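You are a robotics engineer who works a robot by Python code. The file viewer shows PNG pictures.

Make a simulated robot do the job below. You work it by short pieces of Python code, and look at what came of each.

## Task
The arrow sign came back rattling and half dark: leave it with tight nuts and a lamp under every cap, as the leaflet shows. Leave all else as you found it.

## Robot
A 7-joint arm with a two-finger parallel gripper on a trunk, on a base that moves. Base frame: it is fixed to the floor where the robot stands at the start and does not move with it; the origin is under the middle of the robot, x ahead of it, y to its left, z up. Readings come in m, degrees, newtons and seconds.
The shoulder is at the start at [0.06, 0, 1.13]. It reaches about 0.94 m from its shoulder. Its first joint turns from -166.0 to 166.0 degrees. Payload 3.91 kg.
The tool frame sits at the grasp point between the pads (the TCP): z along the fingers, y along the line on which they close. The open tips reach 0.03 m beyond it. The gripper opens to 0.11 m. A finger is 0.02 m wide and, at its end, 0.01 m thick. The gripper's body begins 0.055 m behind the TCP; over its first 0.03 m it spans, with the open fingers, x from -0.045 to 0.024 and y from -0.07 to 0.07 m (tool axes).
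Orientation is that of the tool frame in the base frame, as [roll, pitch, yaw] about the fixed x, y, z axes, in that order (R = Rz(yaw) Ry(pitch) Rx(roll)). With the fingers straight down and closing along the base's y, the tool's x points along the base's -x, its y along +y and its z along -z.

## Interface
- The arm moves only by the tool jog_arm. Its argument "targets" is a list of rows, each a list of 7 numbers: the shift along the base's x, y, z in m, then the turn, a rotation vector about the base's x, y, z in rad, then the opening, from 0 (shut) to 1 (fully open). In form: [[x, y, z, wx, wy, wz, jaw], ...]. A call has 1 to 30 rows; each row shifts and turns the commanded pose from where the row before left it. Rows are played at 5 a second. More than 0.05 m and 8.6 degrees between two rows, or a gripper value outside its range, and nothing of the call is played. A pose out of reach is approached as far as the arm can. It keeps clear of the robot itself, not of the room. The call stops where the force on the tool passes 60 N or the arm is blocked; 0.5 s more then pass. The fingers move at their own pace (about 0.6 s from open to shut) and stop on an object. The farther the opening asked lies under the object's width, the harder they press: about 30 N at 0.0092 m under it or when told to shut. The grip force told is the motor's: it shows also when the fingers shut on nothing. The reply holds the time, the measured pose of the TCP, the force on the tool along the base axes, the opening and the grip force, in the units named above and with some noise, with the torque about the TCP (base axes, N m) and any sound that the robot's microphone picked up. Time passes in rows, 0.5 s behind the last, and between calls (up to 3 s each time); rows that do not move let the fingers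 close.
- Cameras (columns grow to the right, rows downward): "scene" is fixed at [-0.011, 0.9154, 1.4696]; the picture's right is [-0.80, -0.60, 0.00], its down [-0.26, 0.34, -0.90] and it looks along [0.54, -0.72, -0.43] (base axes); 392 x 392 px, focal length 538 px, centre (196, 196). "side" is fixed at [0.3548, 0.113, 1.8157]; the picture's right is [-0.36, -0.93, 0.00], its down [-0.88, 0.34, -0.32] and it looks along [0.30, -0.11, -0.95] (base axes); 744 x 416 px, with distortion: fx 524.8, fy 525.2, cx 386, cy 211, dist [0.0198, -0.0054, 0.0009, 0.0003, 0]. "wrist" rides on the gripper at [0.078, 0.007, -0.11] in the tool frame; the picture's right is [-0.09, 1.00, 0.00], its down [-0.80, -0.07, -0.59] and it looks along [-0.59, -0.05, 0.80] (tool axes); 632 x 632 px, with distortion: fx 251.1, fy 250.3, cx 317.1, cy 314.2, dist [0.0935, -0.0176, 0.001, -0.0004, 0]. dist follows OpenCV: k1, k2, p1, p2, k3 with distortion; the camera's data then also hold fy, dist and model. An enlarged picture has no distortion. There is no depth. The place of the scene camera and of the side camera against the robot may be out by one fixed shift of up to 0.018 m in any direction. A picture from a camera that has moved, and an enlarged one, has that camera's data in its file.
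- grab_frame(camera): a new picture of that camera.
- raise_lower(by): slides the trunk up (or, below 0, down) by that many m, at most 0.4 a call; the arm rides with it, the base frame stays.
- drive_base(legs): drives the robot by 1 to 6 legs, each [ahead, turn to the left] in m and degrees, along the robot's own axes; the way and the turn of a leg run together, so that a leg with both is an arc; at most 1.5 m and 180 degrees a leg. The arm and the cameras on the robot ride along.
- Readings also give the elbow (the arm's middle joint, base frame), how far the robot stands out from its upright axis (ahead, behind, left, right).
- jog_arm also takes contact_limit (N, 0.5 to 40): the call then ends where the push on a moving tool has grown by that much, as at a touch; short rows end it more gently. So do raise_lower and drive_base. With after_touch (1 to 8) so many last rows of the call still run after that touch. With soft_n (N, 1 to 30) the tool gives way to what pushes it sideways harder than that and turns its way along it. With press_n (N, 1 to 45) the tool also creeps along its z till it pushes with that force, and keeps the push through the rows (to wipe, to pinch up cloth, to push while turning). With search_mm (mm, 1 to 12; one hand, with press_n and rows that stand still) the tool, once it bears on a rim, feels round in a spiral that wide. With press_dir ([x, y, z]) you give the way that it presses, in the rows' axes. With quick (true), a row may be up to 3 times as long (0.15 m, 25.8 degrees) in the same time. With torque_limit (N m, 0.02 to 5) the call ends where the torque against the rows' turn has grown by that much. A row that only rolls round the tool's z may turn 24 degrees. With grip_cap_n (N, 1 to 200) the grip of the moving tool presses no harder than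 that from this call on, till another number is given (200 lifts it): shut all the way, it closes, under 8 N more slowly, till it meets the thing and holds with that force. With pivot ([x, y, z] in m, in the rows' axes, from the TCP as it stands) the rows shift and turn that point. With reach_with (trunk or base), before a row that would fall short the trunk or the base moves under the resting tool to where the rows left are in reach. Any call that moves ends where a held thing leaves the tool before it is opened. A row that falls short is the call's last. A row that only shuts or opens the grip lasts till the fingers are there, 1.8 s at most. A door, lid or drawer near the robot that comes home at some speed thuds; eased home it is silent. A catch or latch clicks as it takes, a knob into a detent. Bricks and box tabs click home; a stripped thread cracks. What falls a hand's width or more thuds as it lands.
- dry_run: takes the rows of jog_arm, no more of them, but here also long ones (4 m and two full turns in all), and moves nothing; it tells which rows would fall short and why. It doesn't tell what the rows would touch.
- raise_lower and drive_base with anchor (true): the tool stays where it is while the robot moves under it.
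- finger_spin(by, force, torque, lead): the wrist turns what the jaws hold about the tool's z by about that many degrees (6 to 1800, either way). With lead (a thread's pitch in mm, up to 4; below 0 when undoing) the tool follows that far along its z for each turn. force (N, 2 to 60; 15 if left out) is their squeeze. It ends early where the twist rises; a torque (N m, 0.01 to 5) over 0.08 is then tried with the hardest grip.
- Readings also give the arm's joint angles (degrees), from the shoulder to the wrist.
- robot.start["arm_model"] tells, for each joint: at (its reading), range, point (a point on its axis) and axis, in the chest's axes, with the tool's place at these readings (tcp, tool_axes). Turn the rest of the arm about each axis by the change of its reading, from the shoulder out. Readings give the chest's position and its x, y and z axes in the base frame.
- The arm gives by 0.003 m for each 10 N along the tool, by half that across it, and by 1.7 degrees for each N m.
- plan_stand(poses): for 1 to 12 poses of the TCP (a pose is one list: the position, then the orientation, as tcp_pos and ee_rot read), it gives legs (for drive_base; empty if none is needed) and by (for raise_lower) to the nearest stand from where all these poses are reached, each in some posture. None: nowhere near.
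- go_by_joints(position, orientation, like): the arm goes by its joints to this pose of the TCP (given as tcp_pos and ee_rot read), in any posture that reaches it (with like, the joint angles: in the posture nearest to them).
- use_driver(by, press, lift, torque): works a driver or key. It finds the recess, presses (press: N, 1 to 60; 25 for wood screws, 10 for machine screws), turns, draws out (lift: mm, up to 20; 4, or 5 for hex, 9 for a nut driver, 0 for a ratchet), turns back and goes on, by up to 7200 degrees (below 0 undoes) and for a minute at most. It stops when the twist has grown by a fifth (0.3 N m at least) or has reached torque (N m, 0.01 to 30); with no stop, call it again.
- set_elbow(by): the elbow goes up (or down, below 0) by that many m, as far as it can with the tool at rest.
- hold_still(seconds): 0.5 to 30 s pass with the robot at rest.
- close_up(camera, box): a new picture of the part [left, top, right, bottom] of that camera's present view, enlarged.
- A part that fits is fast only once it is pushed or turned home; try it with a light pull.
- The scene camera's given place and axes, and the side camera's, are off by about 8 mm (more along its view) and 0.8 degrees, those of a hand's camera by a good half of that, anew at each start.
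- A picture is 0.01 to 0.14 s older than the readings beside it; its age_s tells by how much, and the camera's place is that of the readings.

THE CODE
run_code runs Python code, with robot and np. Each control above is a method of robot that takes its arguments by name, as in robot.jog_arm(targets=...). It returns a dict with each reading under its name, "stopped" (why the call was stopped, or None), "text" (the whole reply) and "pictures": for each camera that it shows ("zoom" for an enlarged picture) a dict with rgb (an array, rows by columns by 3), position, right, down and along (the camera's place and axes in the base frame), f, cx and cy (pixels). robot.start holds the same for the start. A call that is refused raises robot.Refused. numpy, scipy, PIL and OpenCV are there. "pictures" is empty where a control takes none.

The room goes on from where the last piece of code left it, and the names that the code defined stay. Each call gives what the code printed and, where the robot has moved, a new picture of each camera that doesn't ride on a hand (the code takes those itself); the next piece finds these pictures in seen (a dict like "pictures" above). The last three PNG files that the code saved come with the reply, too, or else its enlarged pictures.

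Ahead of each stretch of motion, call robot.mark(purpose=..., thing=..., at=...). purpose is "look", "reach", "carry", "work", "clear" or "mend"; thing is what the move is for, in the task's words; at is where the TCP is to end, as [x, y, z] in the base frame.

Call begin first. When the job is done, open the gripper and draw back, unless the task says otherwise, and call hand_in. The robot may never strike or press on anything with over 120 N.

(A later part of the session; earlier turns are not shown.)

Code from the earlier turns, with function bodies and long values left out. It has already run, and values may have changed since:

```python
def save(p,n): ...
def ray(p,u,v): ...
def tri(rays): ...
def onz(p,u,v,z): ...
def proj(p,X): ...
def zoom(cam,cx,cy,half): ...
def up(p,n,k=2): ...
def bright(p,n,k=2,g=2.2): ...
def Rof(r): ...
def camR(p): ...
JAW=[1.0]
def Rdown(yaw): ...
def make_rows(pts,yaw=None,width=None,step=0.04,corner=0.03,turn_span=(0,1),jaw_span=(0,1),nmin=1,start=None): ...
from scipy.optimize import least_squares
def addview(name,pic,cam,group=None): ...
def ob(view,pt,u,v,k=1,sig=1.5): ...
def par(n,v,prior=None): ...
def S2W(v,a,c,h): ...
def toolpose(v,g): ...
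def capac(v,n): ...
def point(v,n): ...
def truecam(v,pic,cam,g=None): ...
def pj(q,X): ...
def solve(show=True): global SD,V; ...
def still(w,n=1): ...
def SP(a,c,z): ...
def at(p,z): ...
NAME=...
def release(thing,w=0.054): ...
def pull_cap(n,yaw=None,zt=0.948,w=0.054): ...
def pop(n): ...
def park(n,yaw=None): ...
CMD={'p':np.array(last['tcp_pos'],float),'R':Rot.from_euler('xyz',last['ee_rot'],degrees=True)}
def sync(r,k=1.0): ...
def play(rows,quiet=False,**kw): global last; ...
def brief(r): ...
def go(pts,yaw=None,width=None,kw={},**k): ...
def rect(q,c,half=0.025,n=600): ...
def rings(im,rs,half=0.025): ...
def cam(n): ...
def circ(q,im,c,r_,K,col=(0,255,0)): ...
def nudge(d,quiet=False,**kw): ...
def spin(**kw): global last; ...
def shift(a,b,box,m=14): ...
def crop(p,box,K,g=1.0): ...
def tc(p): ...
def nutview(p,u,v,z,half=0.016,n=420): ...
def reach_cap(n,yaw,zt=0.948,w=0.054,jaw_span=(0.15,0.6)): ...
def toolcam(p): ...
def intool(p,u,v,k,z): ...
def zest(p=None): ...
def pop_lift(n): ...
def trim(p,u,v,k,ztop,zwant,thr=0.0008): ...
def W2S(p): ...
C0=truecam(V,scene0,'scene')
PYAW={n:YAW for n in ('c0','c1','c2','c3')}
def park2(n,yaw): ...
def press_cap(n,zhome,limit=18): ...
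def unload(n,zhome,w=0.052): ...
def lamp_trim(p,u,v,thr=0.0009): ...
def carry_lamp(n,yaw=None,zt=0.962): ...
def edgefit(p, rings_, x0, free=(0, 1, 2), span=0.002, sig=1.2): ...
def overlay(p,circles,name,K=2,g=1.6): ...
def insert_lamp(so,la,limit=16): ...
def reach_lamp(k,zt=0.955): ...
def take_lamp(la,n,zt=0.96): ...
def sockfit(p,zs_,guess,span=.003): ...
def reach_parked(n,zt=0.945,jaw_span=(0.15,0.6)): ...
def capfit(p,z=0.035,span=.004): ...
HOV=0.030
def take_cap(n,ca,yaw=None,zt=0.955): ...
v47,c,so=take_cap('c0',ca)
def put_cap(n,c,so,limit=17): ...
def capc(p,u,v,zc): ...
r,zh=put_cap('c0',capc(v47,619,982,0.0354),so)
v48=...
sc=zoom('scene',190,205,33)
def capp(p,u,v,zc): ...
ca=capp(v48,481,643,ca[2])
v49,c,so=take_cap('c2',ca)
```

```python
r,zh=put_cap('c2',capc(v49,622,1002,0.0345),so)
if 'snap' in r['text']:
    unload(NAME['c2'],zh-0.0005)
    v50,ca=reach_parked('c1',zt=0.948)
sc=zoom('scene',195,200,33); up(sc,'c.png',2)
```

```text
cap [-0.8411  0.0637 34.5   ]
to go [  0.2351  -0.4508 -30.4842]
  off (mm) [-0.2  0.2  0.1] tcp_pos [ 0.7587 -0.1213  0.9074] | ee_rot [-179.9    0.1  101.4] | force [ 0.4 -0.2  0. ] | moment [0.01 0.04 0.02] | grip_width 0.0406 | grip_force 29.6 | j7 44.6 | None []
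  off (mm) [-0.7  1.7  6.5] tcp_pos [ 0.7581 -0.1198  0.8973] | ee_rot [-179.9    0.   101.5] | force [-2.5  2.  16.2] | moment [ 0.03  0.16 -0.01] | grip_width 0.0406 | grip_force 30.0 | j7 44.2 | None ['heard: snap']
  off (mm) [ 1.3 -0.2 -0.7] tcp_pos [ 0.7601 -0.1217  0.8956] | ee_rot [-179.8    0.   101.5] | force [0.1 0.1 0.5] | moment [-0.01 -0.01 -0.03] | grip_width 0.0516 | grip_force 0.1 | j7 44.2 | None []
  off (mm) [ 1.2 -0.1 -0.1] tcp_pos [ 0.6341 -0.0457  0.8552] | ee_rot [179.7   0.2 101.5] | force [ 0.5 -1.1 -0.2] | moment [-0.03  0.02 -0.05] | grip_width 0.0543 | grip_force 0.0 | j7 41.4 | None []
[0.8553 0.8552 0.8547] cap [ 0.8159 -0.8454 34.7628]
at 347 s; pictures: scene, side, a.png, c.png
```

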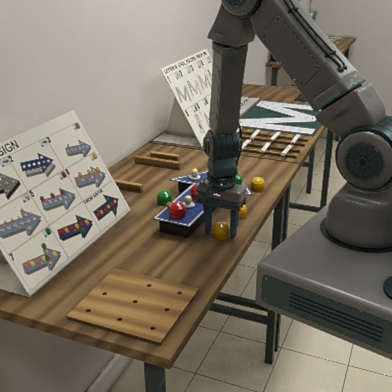

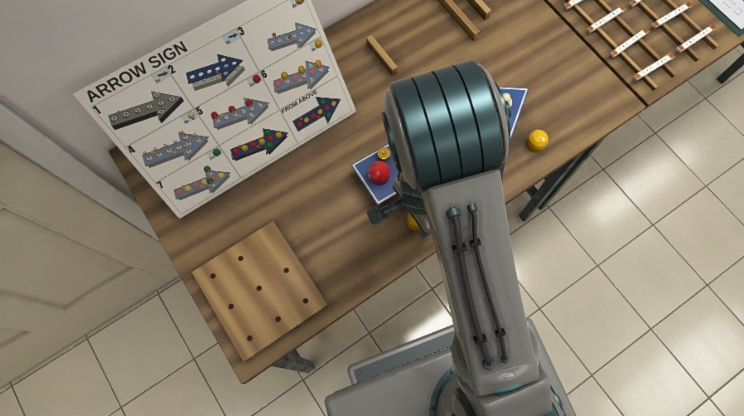

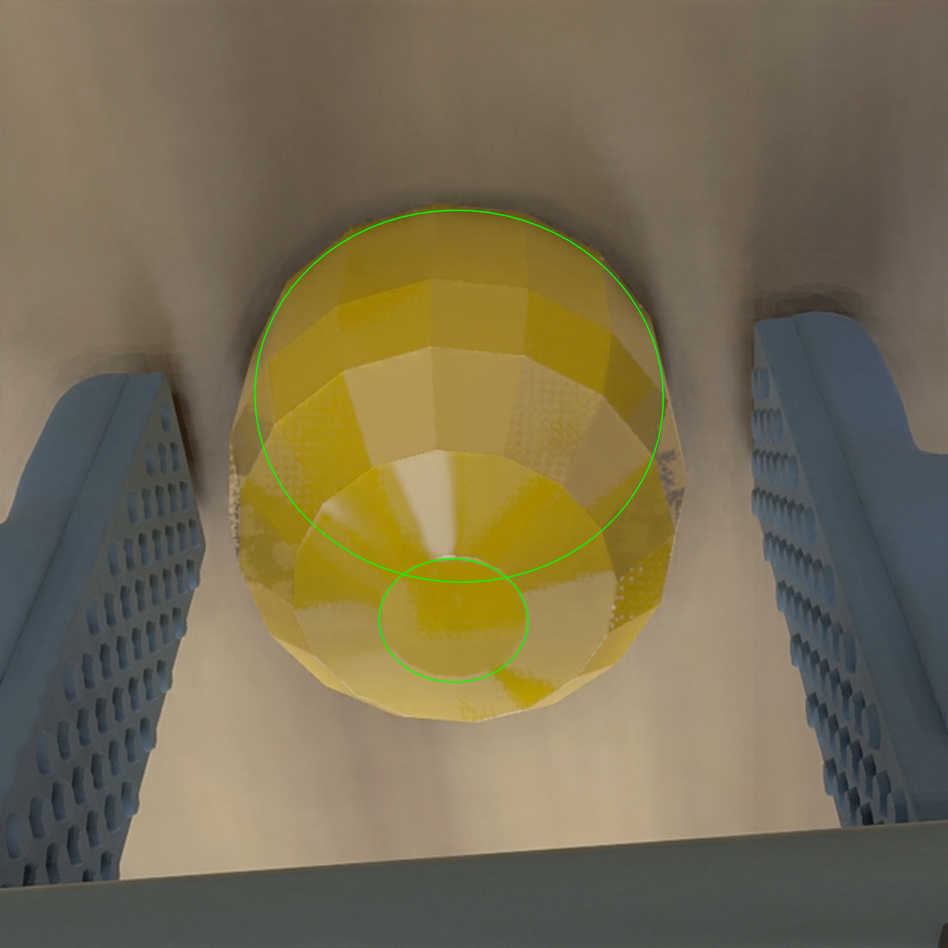

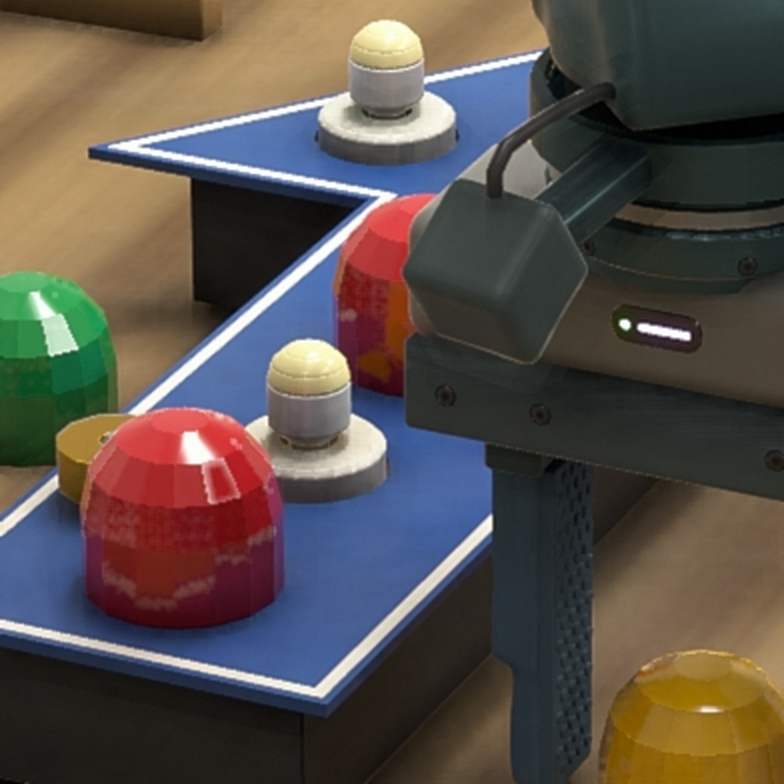

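```python
v51,c,so=take_cap('c1',ca)
```

```text
off (mm) [ 1.   0.  -0.2] tcp_pos [ 0.6341 -0.0456  0.8551] | ee_rot [179.7   0.2 101.5] | force [ 0.1  0.6 -0.3] | moment [-0.01 -0.04  0.01] | grip_width 0.0407 | grip_force 29.8 | j7 41.5 | None ['mean force: [-0.07, -0.51, -0.01]']
  off (mm) [ 0.3  0.1 -0. ] tcp_pos [ 0.7474 -0.0623  0.9274] | ee_rot [179.7   0.2 101.5] | force [-0.4  1.   0.6] | moment [ 0.   -0.03  0.01] | grip_width 0.0407 | grip_force 29.9 | j7 50.7 | None []
[0.9274 0.9274 0.9273] cap [ 0.713  -1.2343 34.7628] socket [-1.0266  0.1394 57.8939]
at 350 s; pictures: scene, side, a.png, c.png
```

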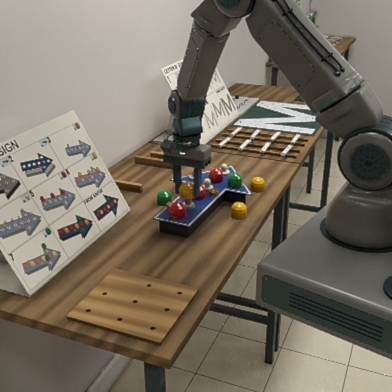

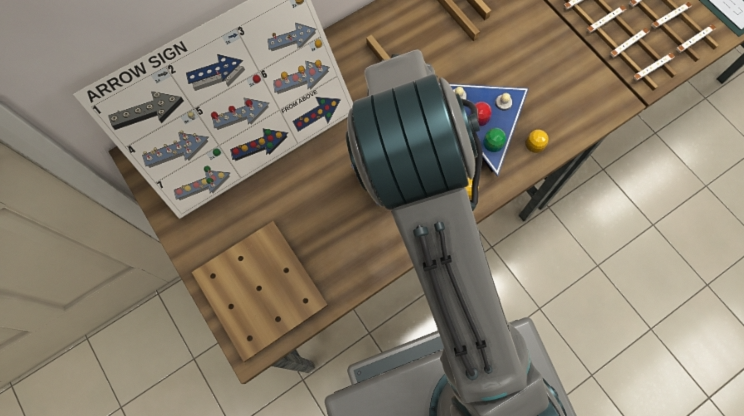

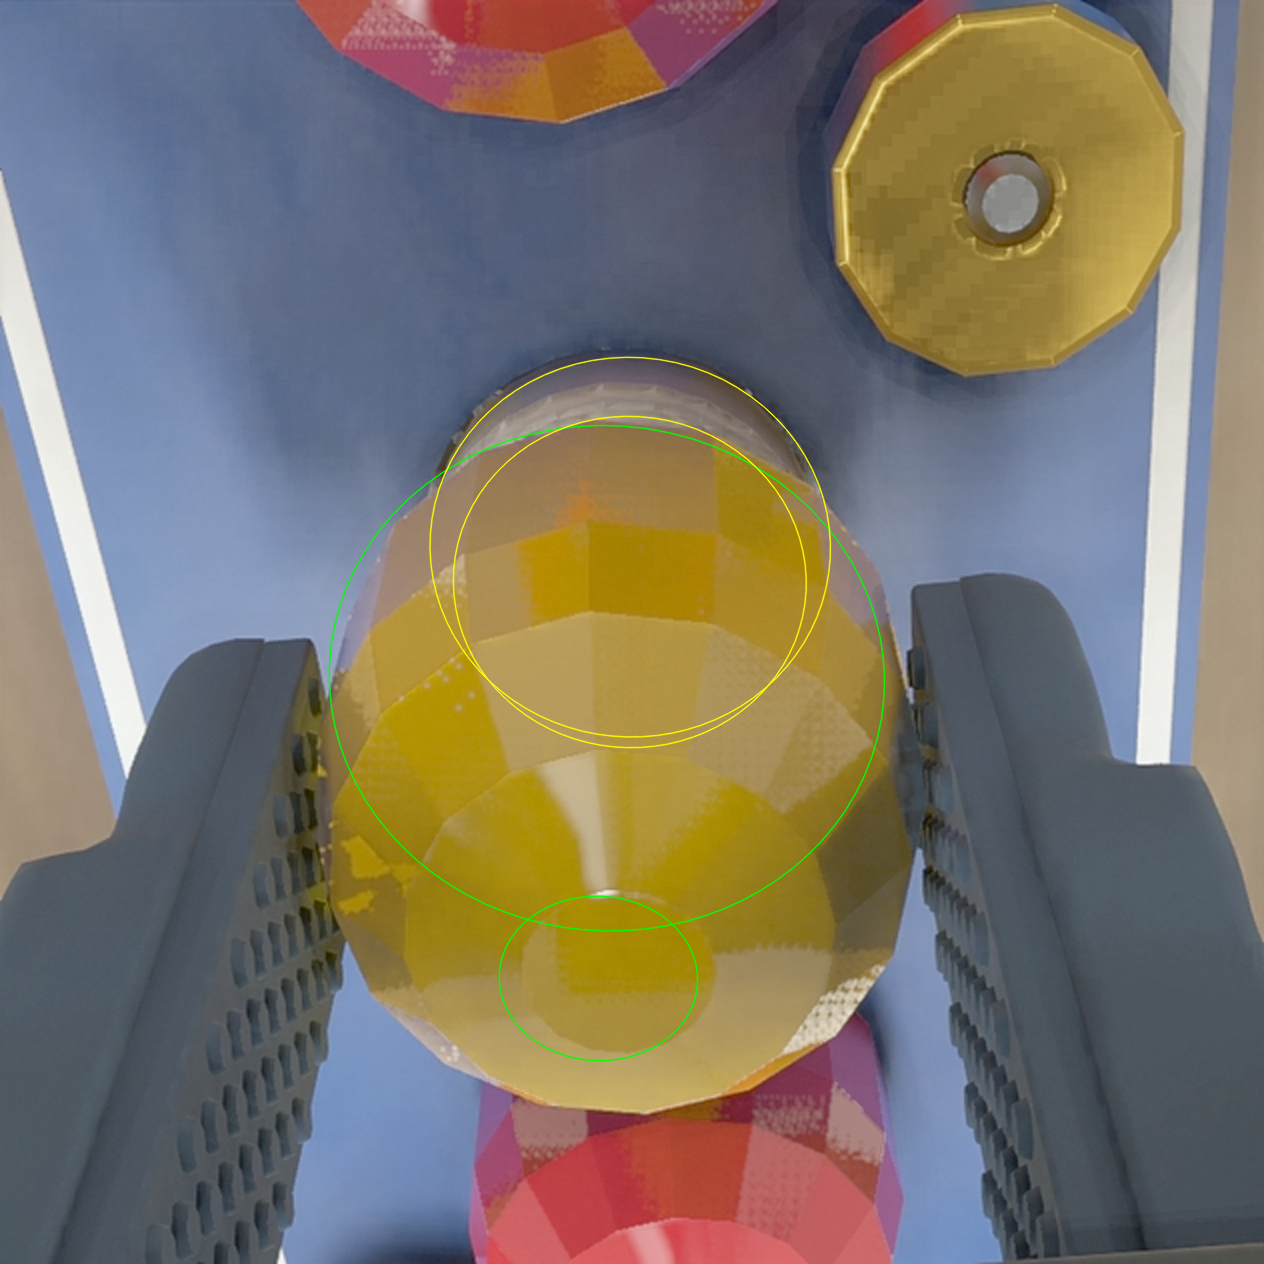

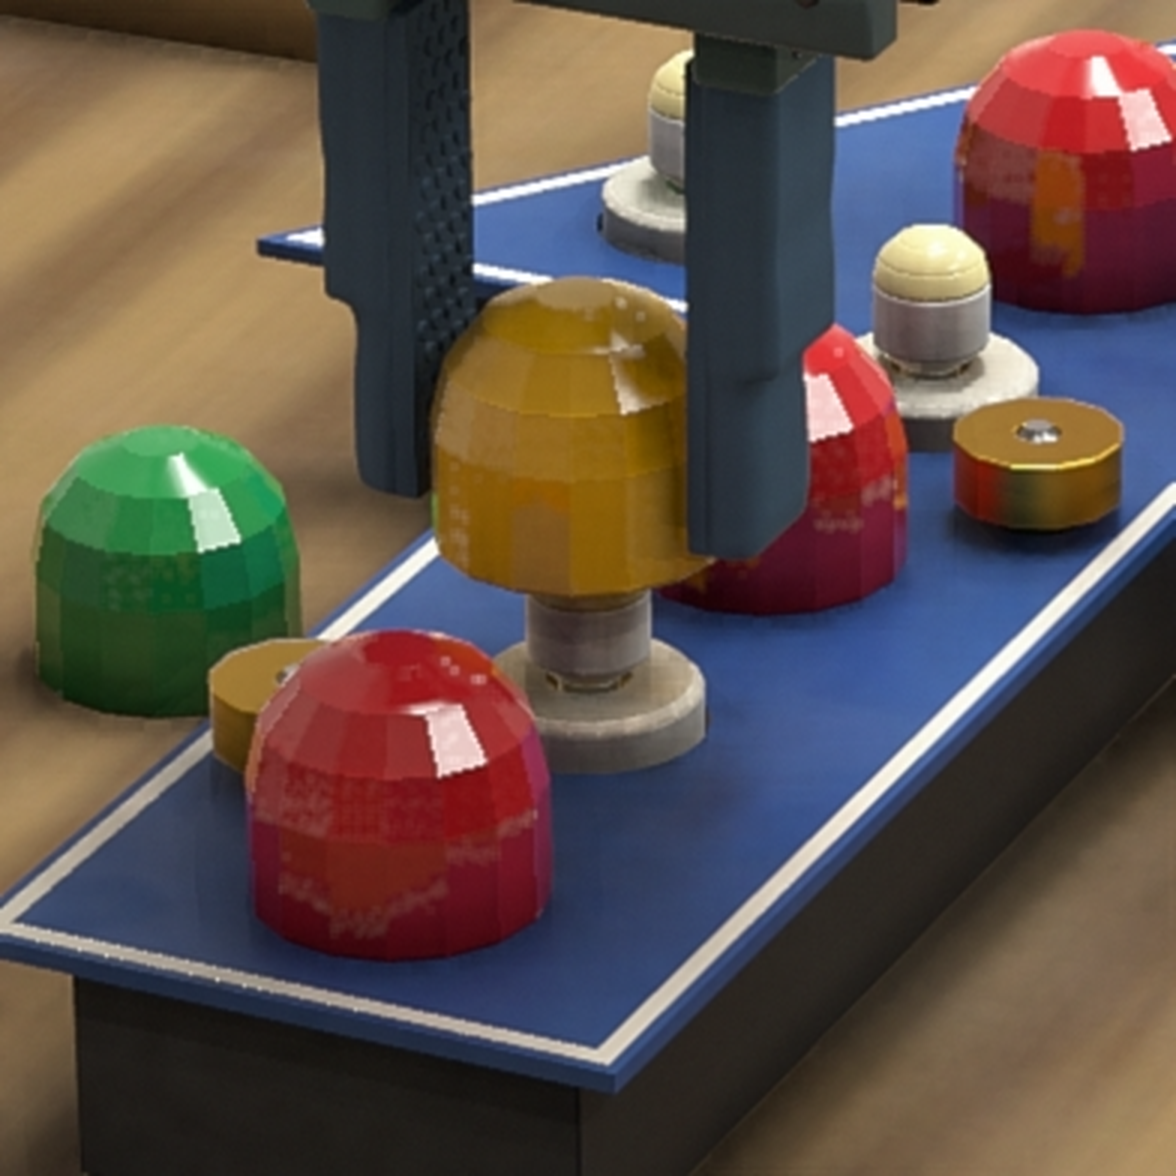

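```python
so=so+[0.0006,0,0]
r,zh=put_cap('c1',capc(v51,619,972,0.0348),so)
if 'snap' in r['text']:
    unload(NAME['c1'],zh-0.0003)
    v52,ca=reach_parked('c3',zt=0.95)
sc=zoom('scene',195,200,33); up(sc,'c.png',2)
```

```text
cap [ 1.1598  0.0883 34.8   ]
to go [  0.1023  -1.5583 -29.8955]
  off (mm) [-0.6  0.7 -1.8] tcp_pos [ 0.7467 -0.0632  0.9062] | ee_rot [179.7   0.2 101.6] | force [-0.5  0.2 -0.9] | moment [ 0.02 -0.02 -0.02] | grip_width 0.0407 | grip_force 30.1 | j7 49.5 | None []
tcp_pos [ 0.7463 -0.0624  0.8983] | ee_rot [179.7   0.2 101.5] | force [-1.7  0.1  3.8] | moment [-0.03  0.04 -0.01] | grip_width 0.0407 | grip_force 29.9 | j7 49.2 | stopped in row 5: the force on the tool changed by as much as was asked; the commanded pos ['heard: snap']
  off (mm) [-0.9  0.8 -1.6] tcp_pos [ 0.7462 -0.063   0.8967] | ee_rot [180.   -0.2 101.4] | force [ 0.6 -0.5  0.3] | moment [0.   0.02 0.01] | grip_width 0.0521 | grip_force 0.1 | j7 48.9 | None ['mean force: [-0.43, 0.4, 1.96]']
  off (mm) [-2.3  0.2  0.9] tcp_pos [ 0.653  -0.16    0.8562] | ee_rot [-179.7    0.1  101.7] | force [0.6 0.1 0.9] | moment [-0.01  0.02 -0.01] | grip_width 0.0527 | grip_force 0.0 | j7 29.2 | None []
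[0.8555 0.8562 0.8559] cap [-4.4882  1.6132 35.5478]
at 356 s; pictures: scene, side, a.png, c.png
```

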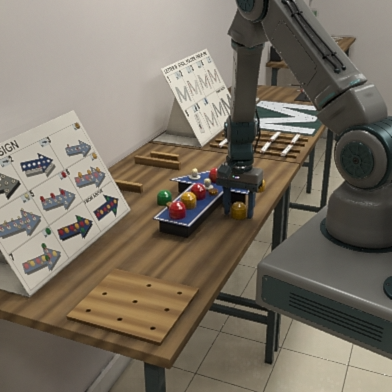

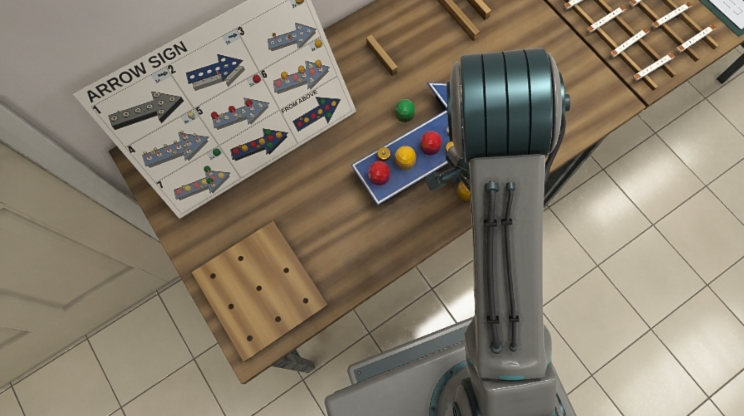

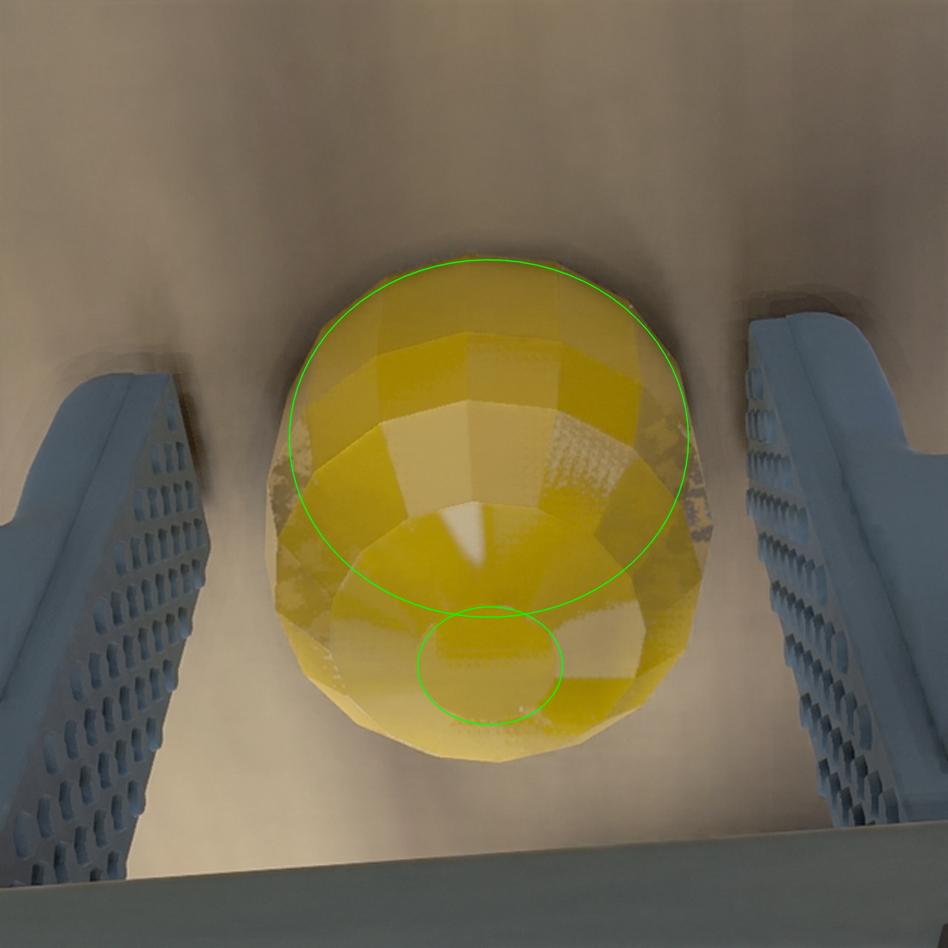

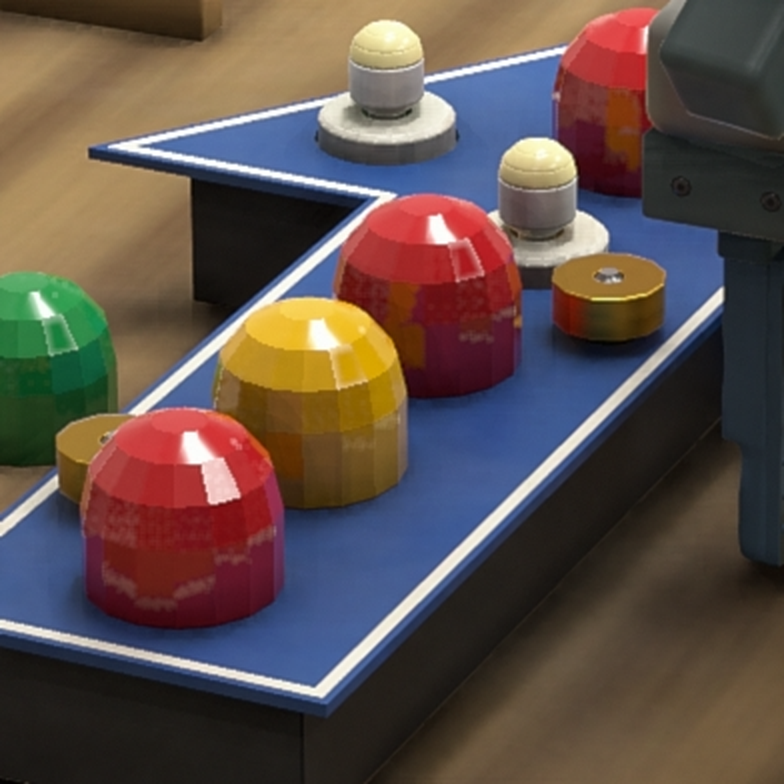

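```python
ca=ca+[0.0004,0,0]; v53,c,so=take_cap('c3',ca)
```

```text
off (mm) [-1.1 -0.5 -1.1] tcp_pos [ 0.6561 -0.1643  0.8544] | ee_rot [-179.6    0.   101.9] | force [ 0.  -0.4 -0.6] | moment [-0.06  0.04 -0.03] | grip_width 0.0412 | grip_force 29.9 | j7 29.0 | None []
  off (mm) [-0.1 -0.8 -1.1] tcp_pos [ 0.7706 -0.1806  0.9271] | ee_rot [-179.9   -0.2  101.8] | force [ 0.1 -0.1 -0.2] | moment [ 0.04  0.01 -0.02] | grip_width 0.0412 | grip_force 29.5 | j7 40.1 | None []
[0.928  0.9271 0.9266] cap [ 4.5266 -0.3354 35.5478] socket [-3.232  -0.7596 57.7598]
at 360 s; pictures: scene, side, a.png, c.png
```

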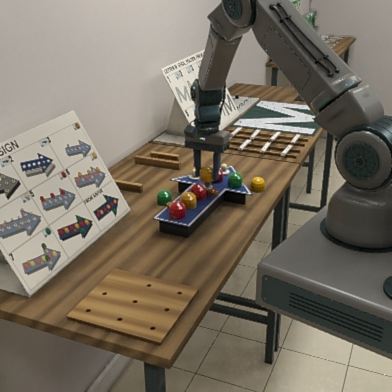

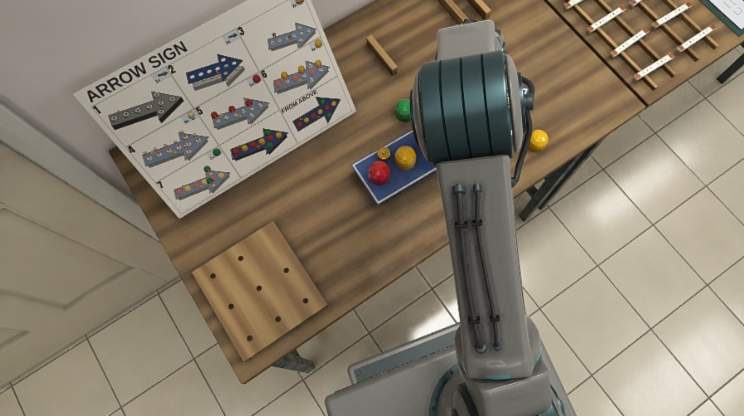

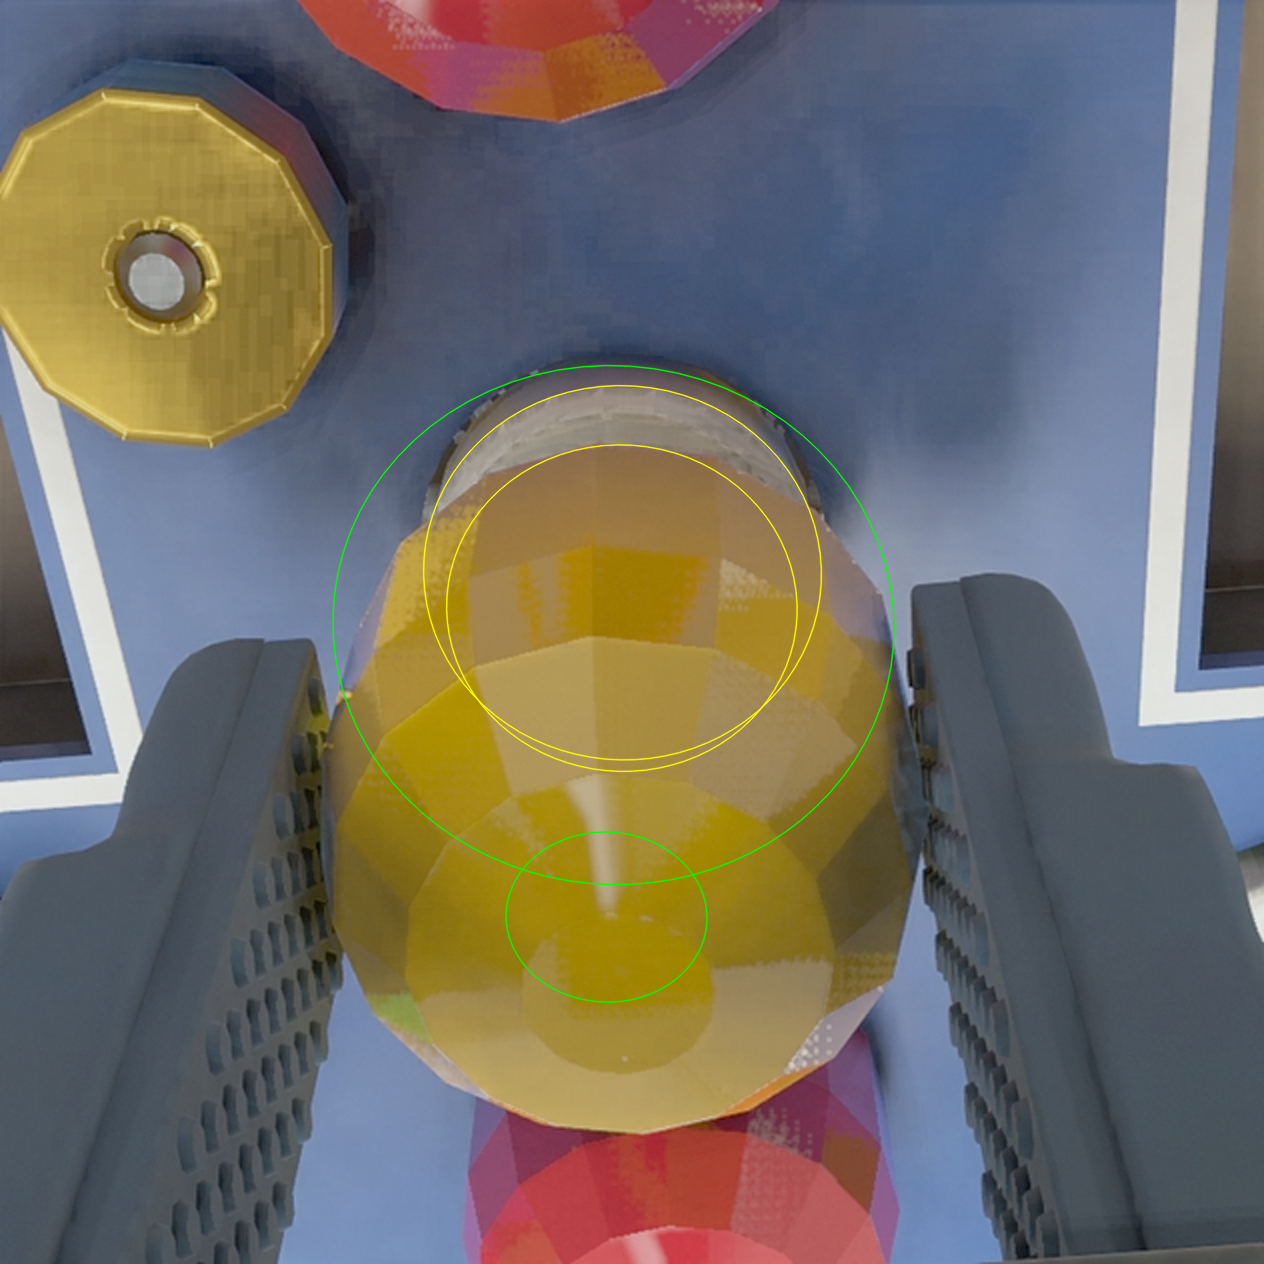

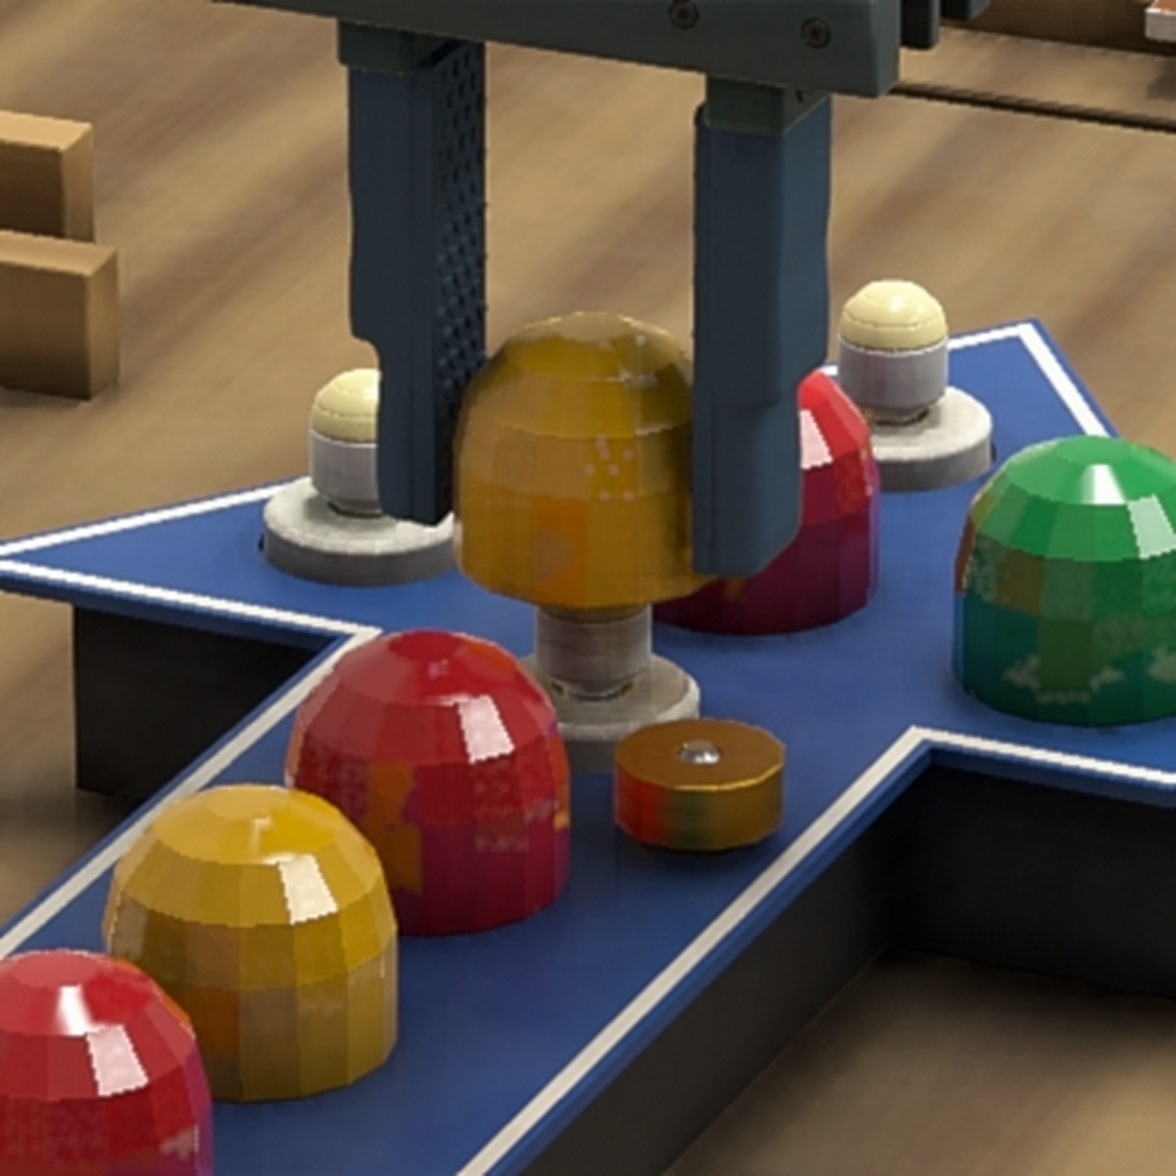

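```python
def ptsfit(p,pts,r_,z,k=2):
    Q=np.array([intool(p,u,v,k,z) for u,v in pts])[:,:2]
    o=least_squares(lambda c:np.linalg.norm(Q-c,axis=1)-r_,[0,0],x_scale=1e-3); print('res',o.fun*1000); return o.x
xy=ptsfit(v53,[(615,356),(428,490),(817,490),(505,389),(745,392)],.0173,so[2]+.0068); so=np.array([*xy,so[2]]); print(so*1000)
r,zh=put_cap('c3',capc(v53,619,994,0.0353),so)
if 'snap' in r['text']:
    unload(NAME['c3'],zh-0.0003)
    v54,ca=reach_parked('c5',zt=0.953)
sc=zoom('scene',205,195,38); up(sc,'c.png',2)
```

```text
res [-0.1984  0.1999  0.1366  0.008   0.0994]
[-0.6597 -0.3681 57.7598]
cap [-0.781  -0.1215 35.3   ]
to go [ -0.5801   0.0871 -29.2624]
  off (mm) [-1.1 -1.8 -0. ] tcp_pos [ 0.769  -0.1817  0.9092] | ee_rot [-179.9   -0.3  101.8] | force [-0.4 -0.6 -1.1] | moment [0.03 0.   0.  ] | grip_width 0.0412 | grip_force 30.1 | j7 39.3 | None []
  off (mm) [0.1 0.3 5.9] tcp_pos [ 0.77   -0.18    0.8986] | ee_rot [-180.    -0.2  101.9] | force [-1.   4.5 12.6] | moment [-0.01  0.15 -0.02] | grip_width 0.0412 | grip_force 29.6 | j7 39.1 | None ['heard: snap']
  off (mm) [-0.9  0.1 -0.4] tcp_pos [ 0.769  -0.1802  0.898 ] | ee_rot [-179.9   -0.3  101.8] | force [0.2 0.4 0.8] | moment [ 0.01 -0.01  0.03] | grip_width 0.0518 | grip_force 0.1 | j7 39.1 | None []
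  off (mm) [-0.9 -0.3  0.1] tcp_pos [ 0.7014 -0.3374  0.8554] | ee_rot [-180.     0.1   56.5] | force [ 0.3 -0.3 -0.1] | moment [-0.01  0.    0.05] | grip_width 0.054 | grip_force 0.1 | j7 57.7 | None []
[0.8553 0.8554 0.8576] cap [ 0.523   0.0039 35.7962]
at 366 s; pictures: scene, side, a.png, c.png
```

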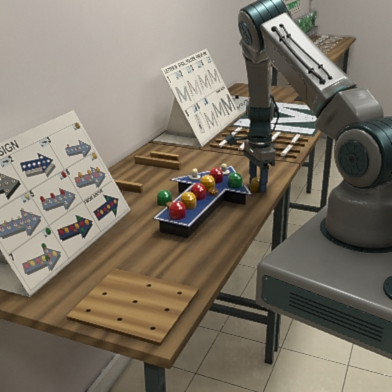

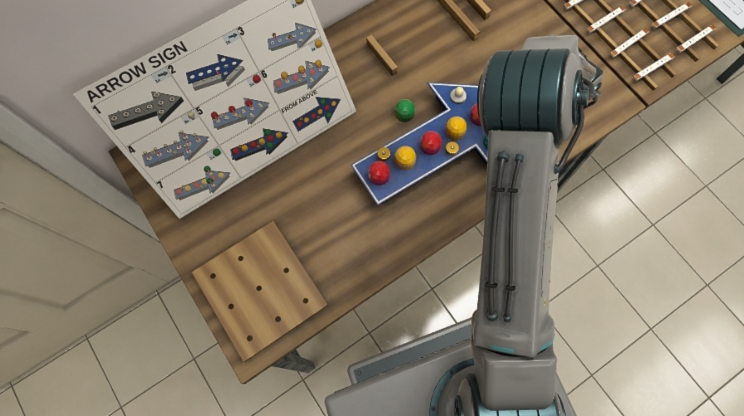

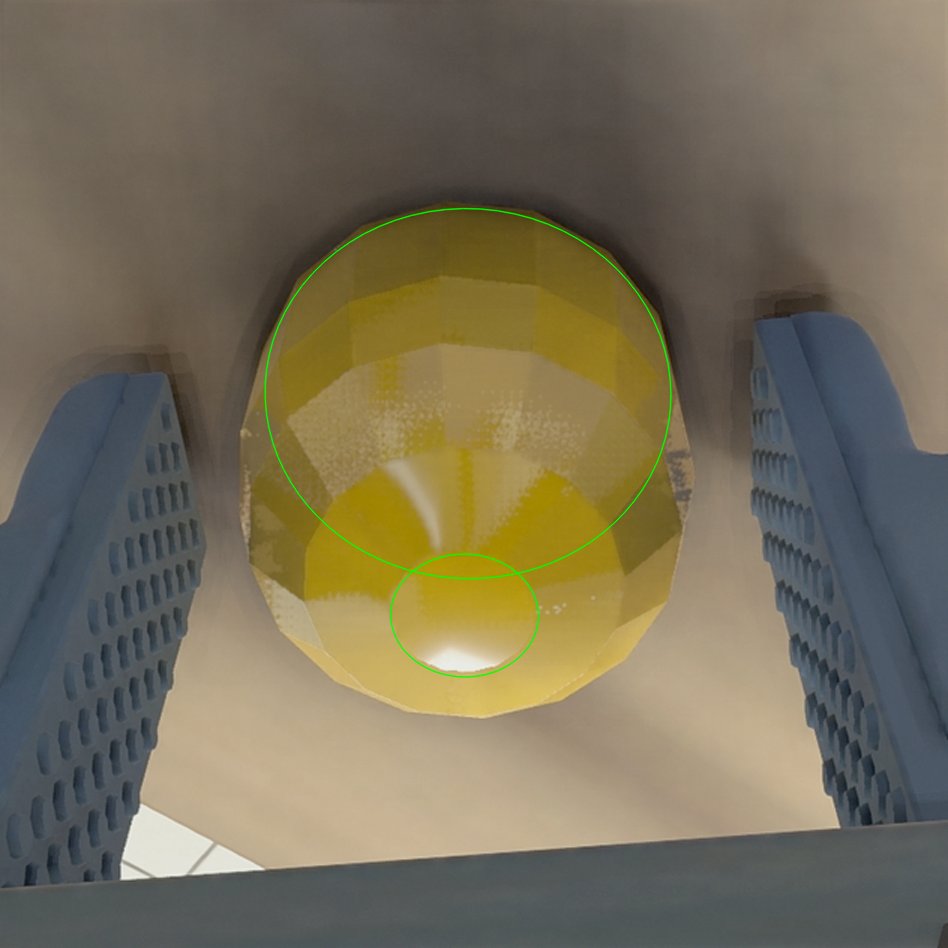

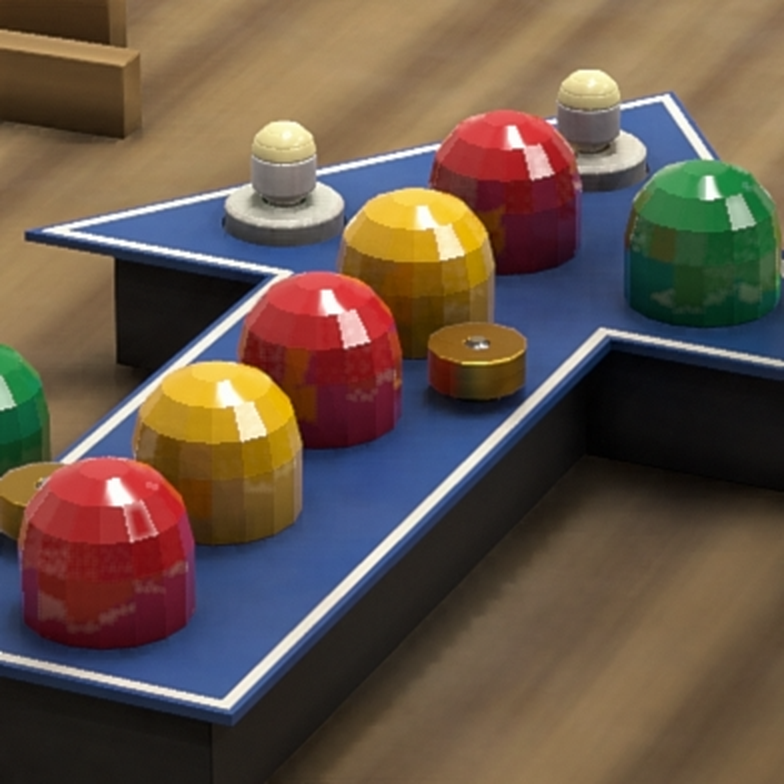

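```python
v55,c,so=take_cap('c5',ca,zt=0.95)
```

```text
off (mm) [-0.3 -0.2 -0.1] tcp_pos [ 0.7018 -0.3373  0.8552] | ee_rot [-180.     0.1   56.4] | force [-0.3 -0.3  0.2] | moment [ 0.    0.02 -0.02] | grip_width 0.0398 | grip_force 29.9 | j7 57.8 | None ['mean force: [-0.06, 0.12, -0.25]']
  off (mm) [-0.2 -1.2  0.6] tcp_pos [ 0.7941 -0.2984  0.9291] | ee_rot [-180.     0.1   56.4] | force [0.  0.2 0. ] | moment [ 0.01 -0.02  0.01] | grip_width 0.0398 | grip_force 30.6 | j7 72.4 | None []
[0.9286 0.9291 0.9307] cap [-4.4825 -1.7057 35.7962] socket [-0.282   0.1074 59.9708]
at 370 s; pictures: scene, side, a.png, c.png
```

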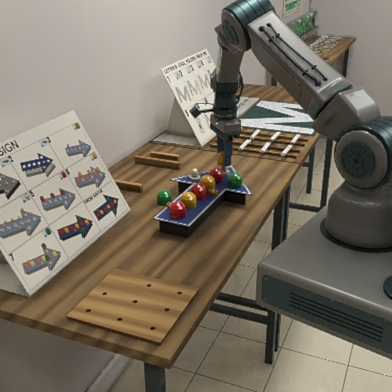

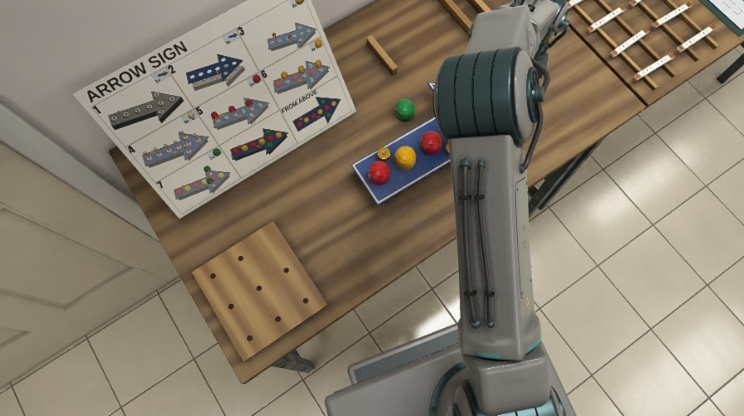

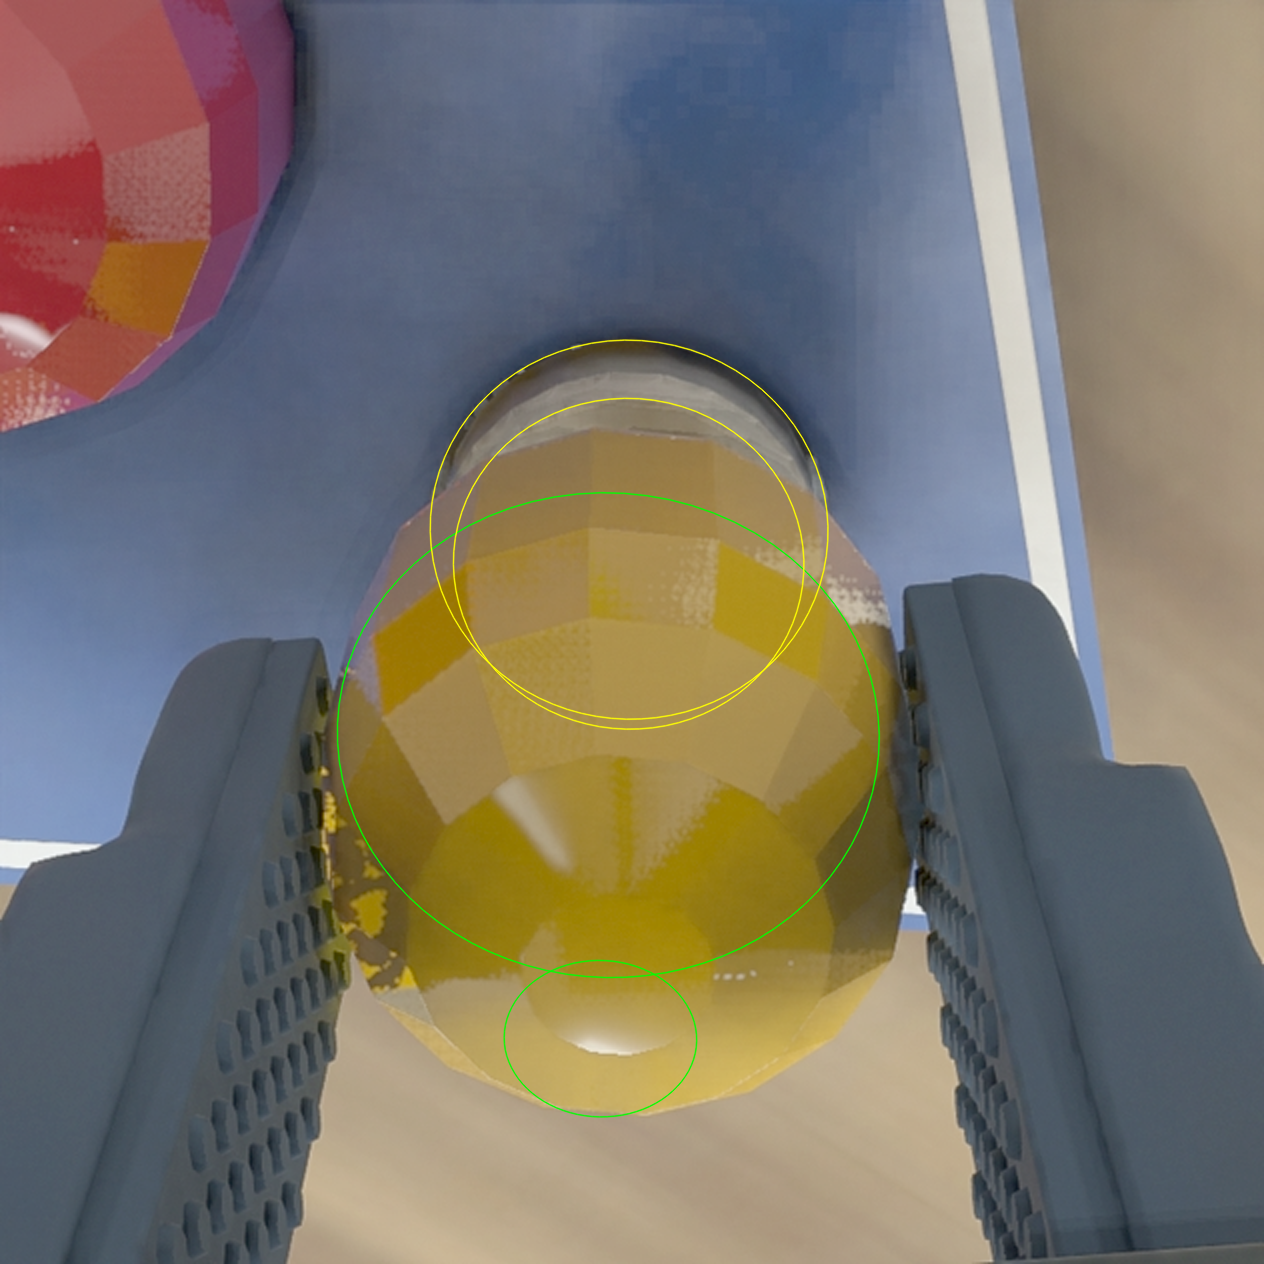

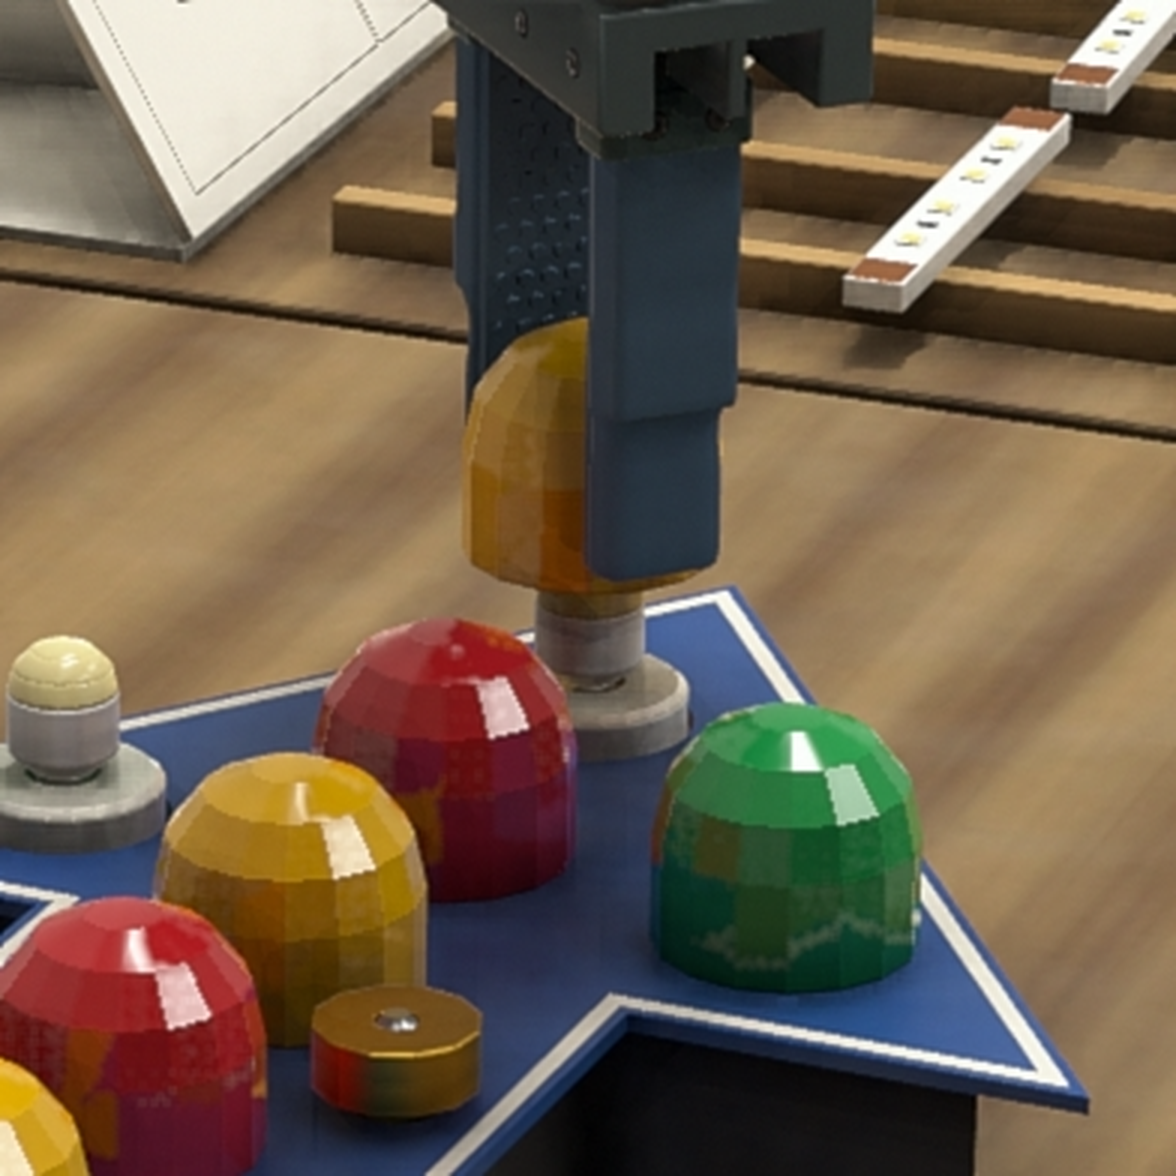

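```python
r,zh=put_cap('c5',capc(v55,618,976,0.0357),so)
if 'snap' in r['text']:
    unload(NAME['c5'],zh-0.0003)
    v56,ca=reach_parked('gF',zt=0.953)
sc=zoom('scene',210,190,38); up(sc,'c.png',2)
```

```text
cap [ 0.2755 -0.0753 35.7   ]
to go [ -0.4611  -0.5749 -31.0734]
  off (mm) [-0.4 -1.3  0.7] tcp_pos [ 0.7934 -0.2993  0.9087] | ee_rot [-180.     0.1   56.4] | force [0.5 0.6 0.8] | moment [-0.01  0.04 -0.01] | grip_width 0.0398 | grip_force 29.9 | j7 71.7 | None []
  off (mm) [0.6 0.7 6.7] tcp_pos [ 0.7943 -0.2976  0.8984] | ee_rot [179.9   0.1  56.4] | force [ 0.2  0.7 13.9] | moment [0.08 0.03 0.  ] | grip_width 0.0398 | grip_force 29.7 | j7 71.6 | None ['heard: snap']
  off (mm) [ 0.1  1.5 -0.6] tcp_pos [ 0.7938 -0.2968  0.8968] | ee_rot [-180.     0.1   56.4] | force [-0.1  1.2  0.1] | moment [-0.01 -0.01  0.02] | grip_width 0.0514 | grip_force 0.1 | j7 71.6 | None []
  off (mm) [-0.5  0.2  0.6] tcp_pos [ 0.8663 -0.1096  0.8559] | ee_rot [179.7   0.   56.5] | force [ 1.2 -1.8  0.8] | moment [0.02 0.04 0.04] | grip_width 0.0539 | grip_force 0.1 | j7 89.9 | None []
[0.8554 0.8559 0.8558] cap [-1.5642 -0.0756 35.4147]
at 376 s; pictures: scene, side, a.png, c.png
```

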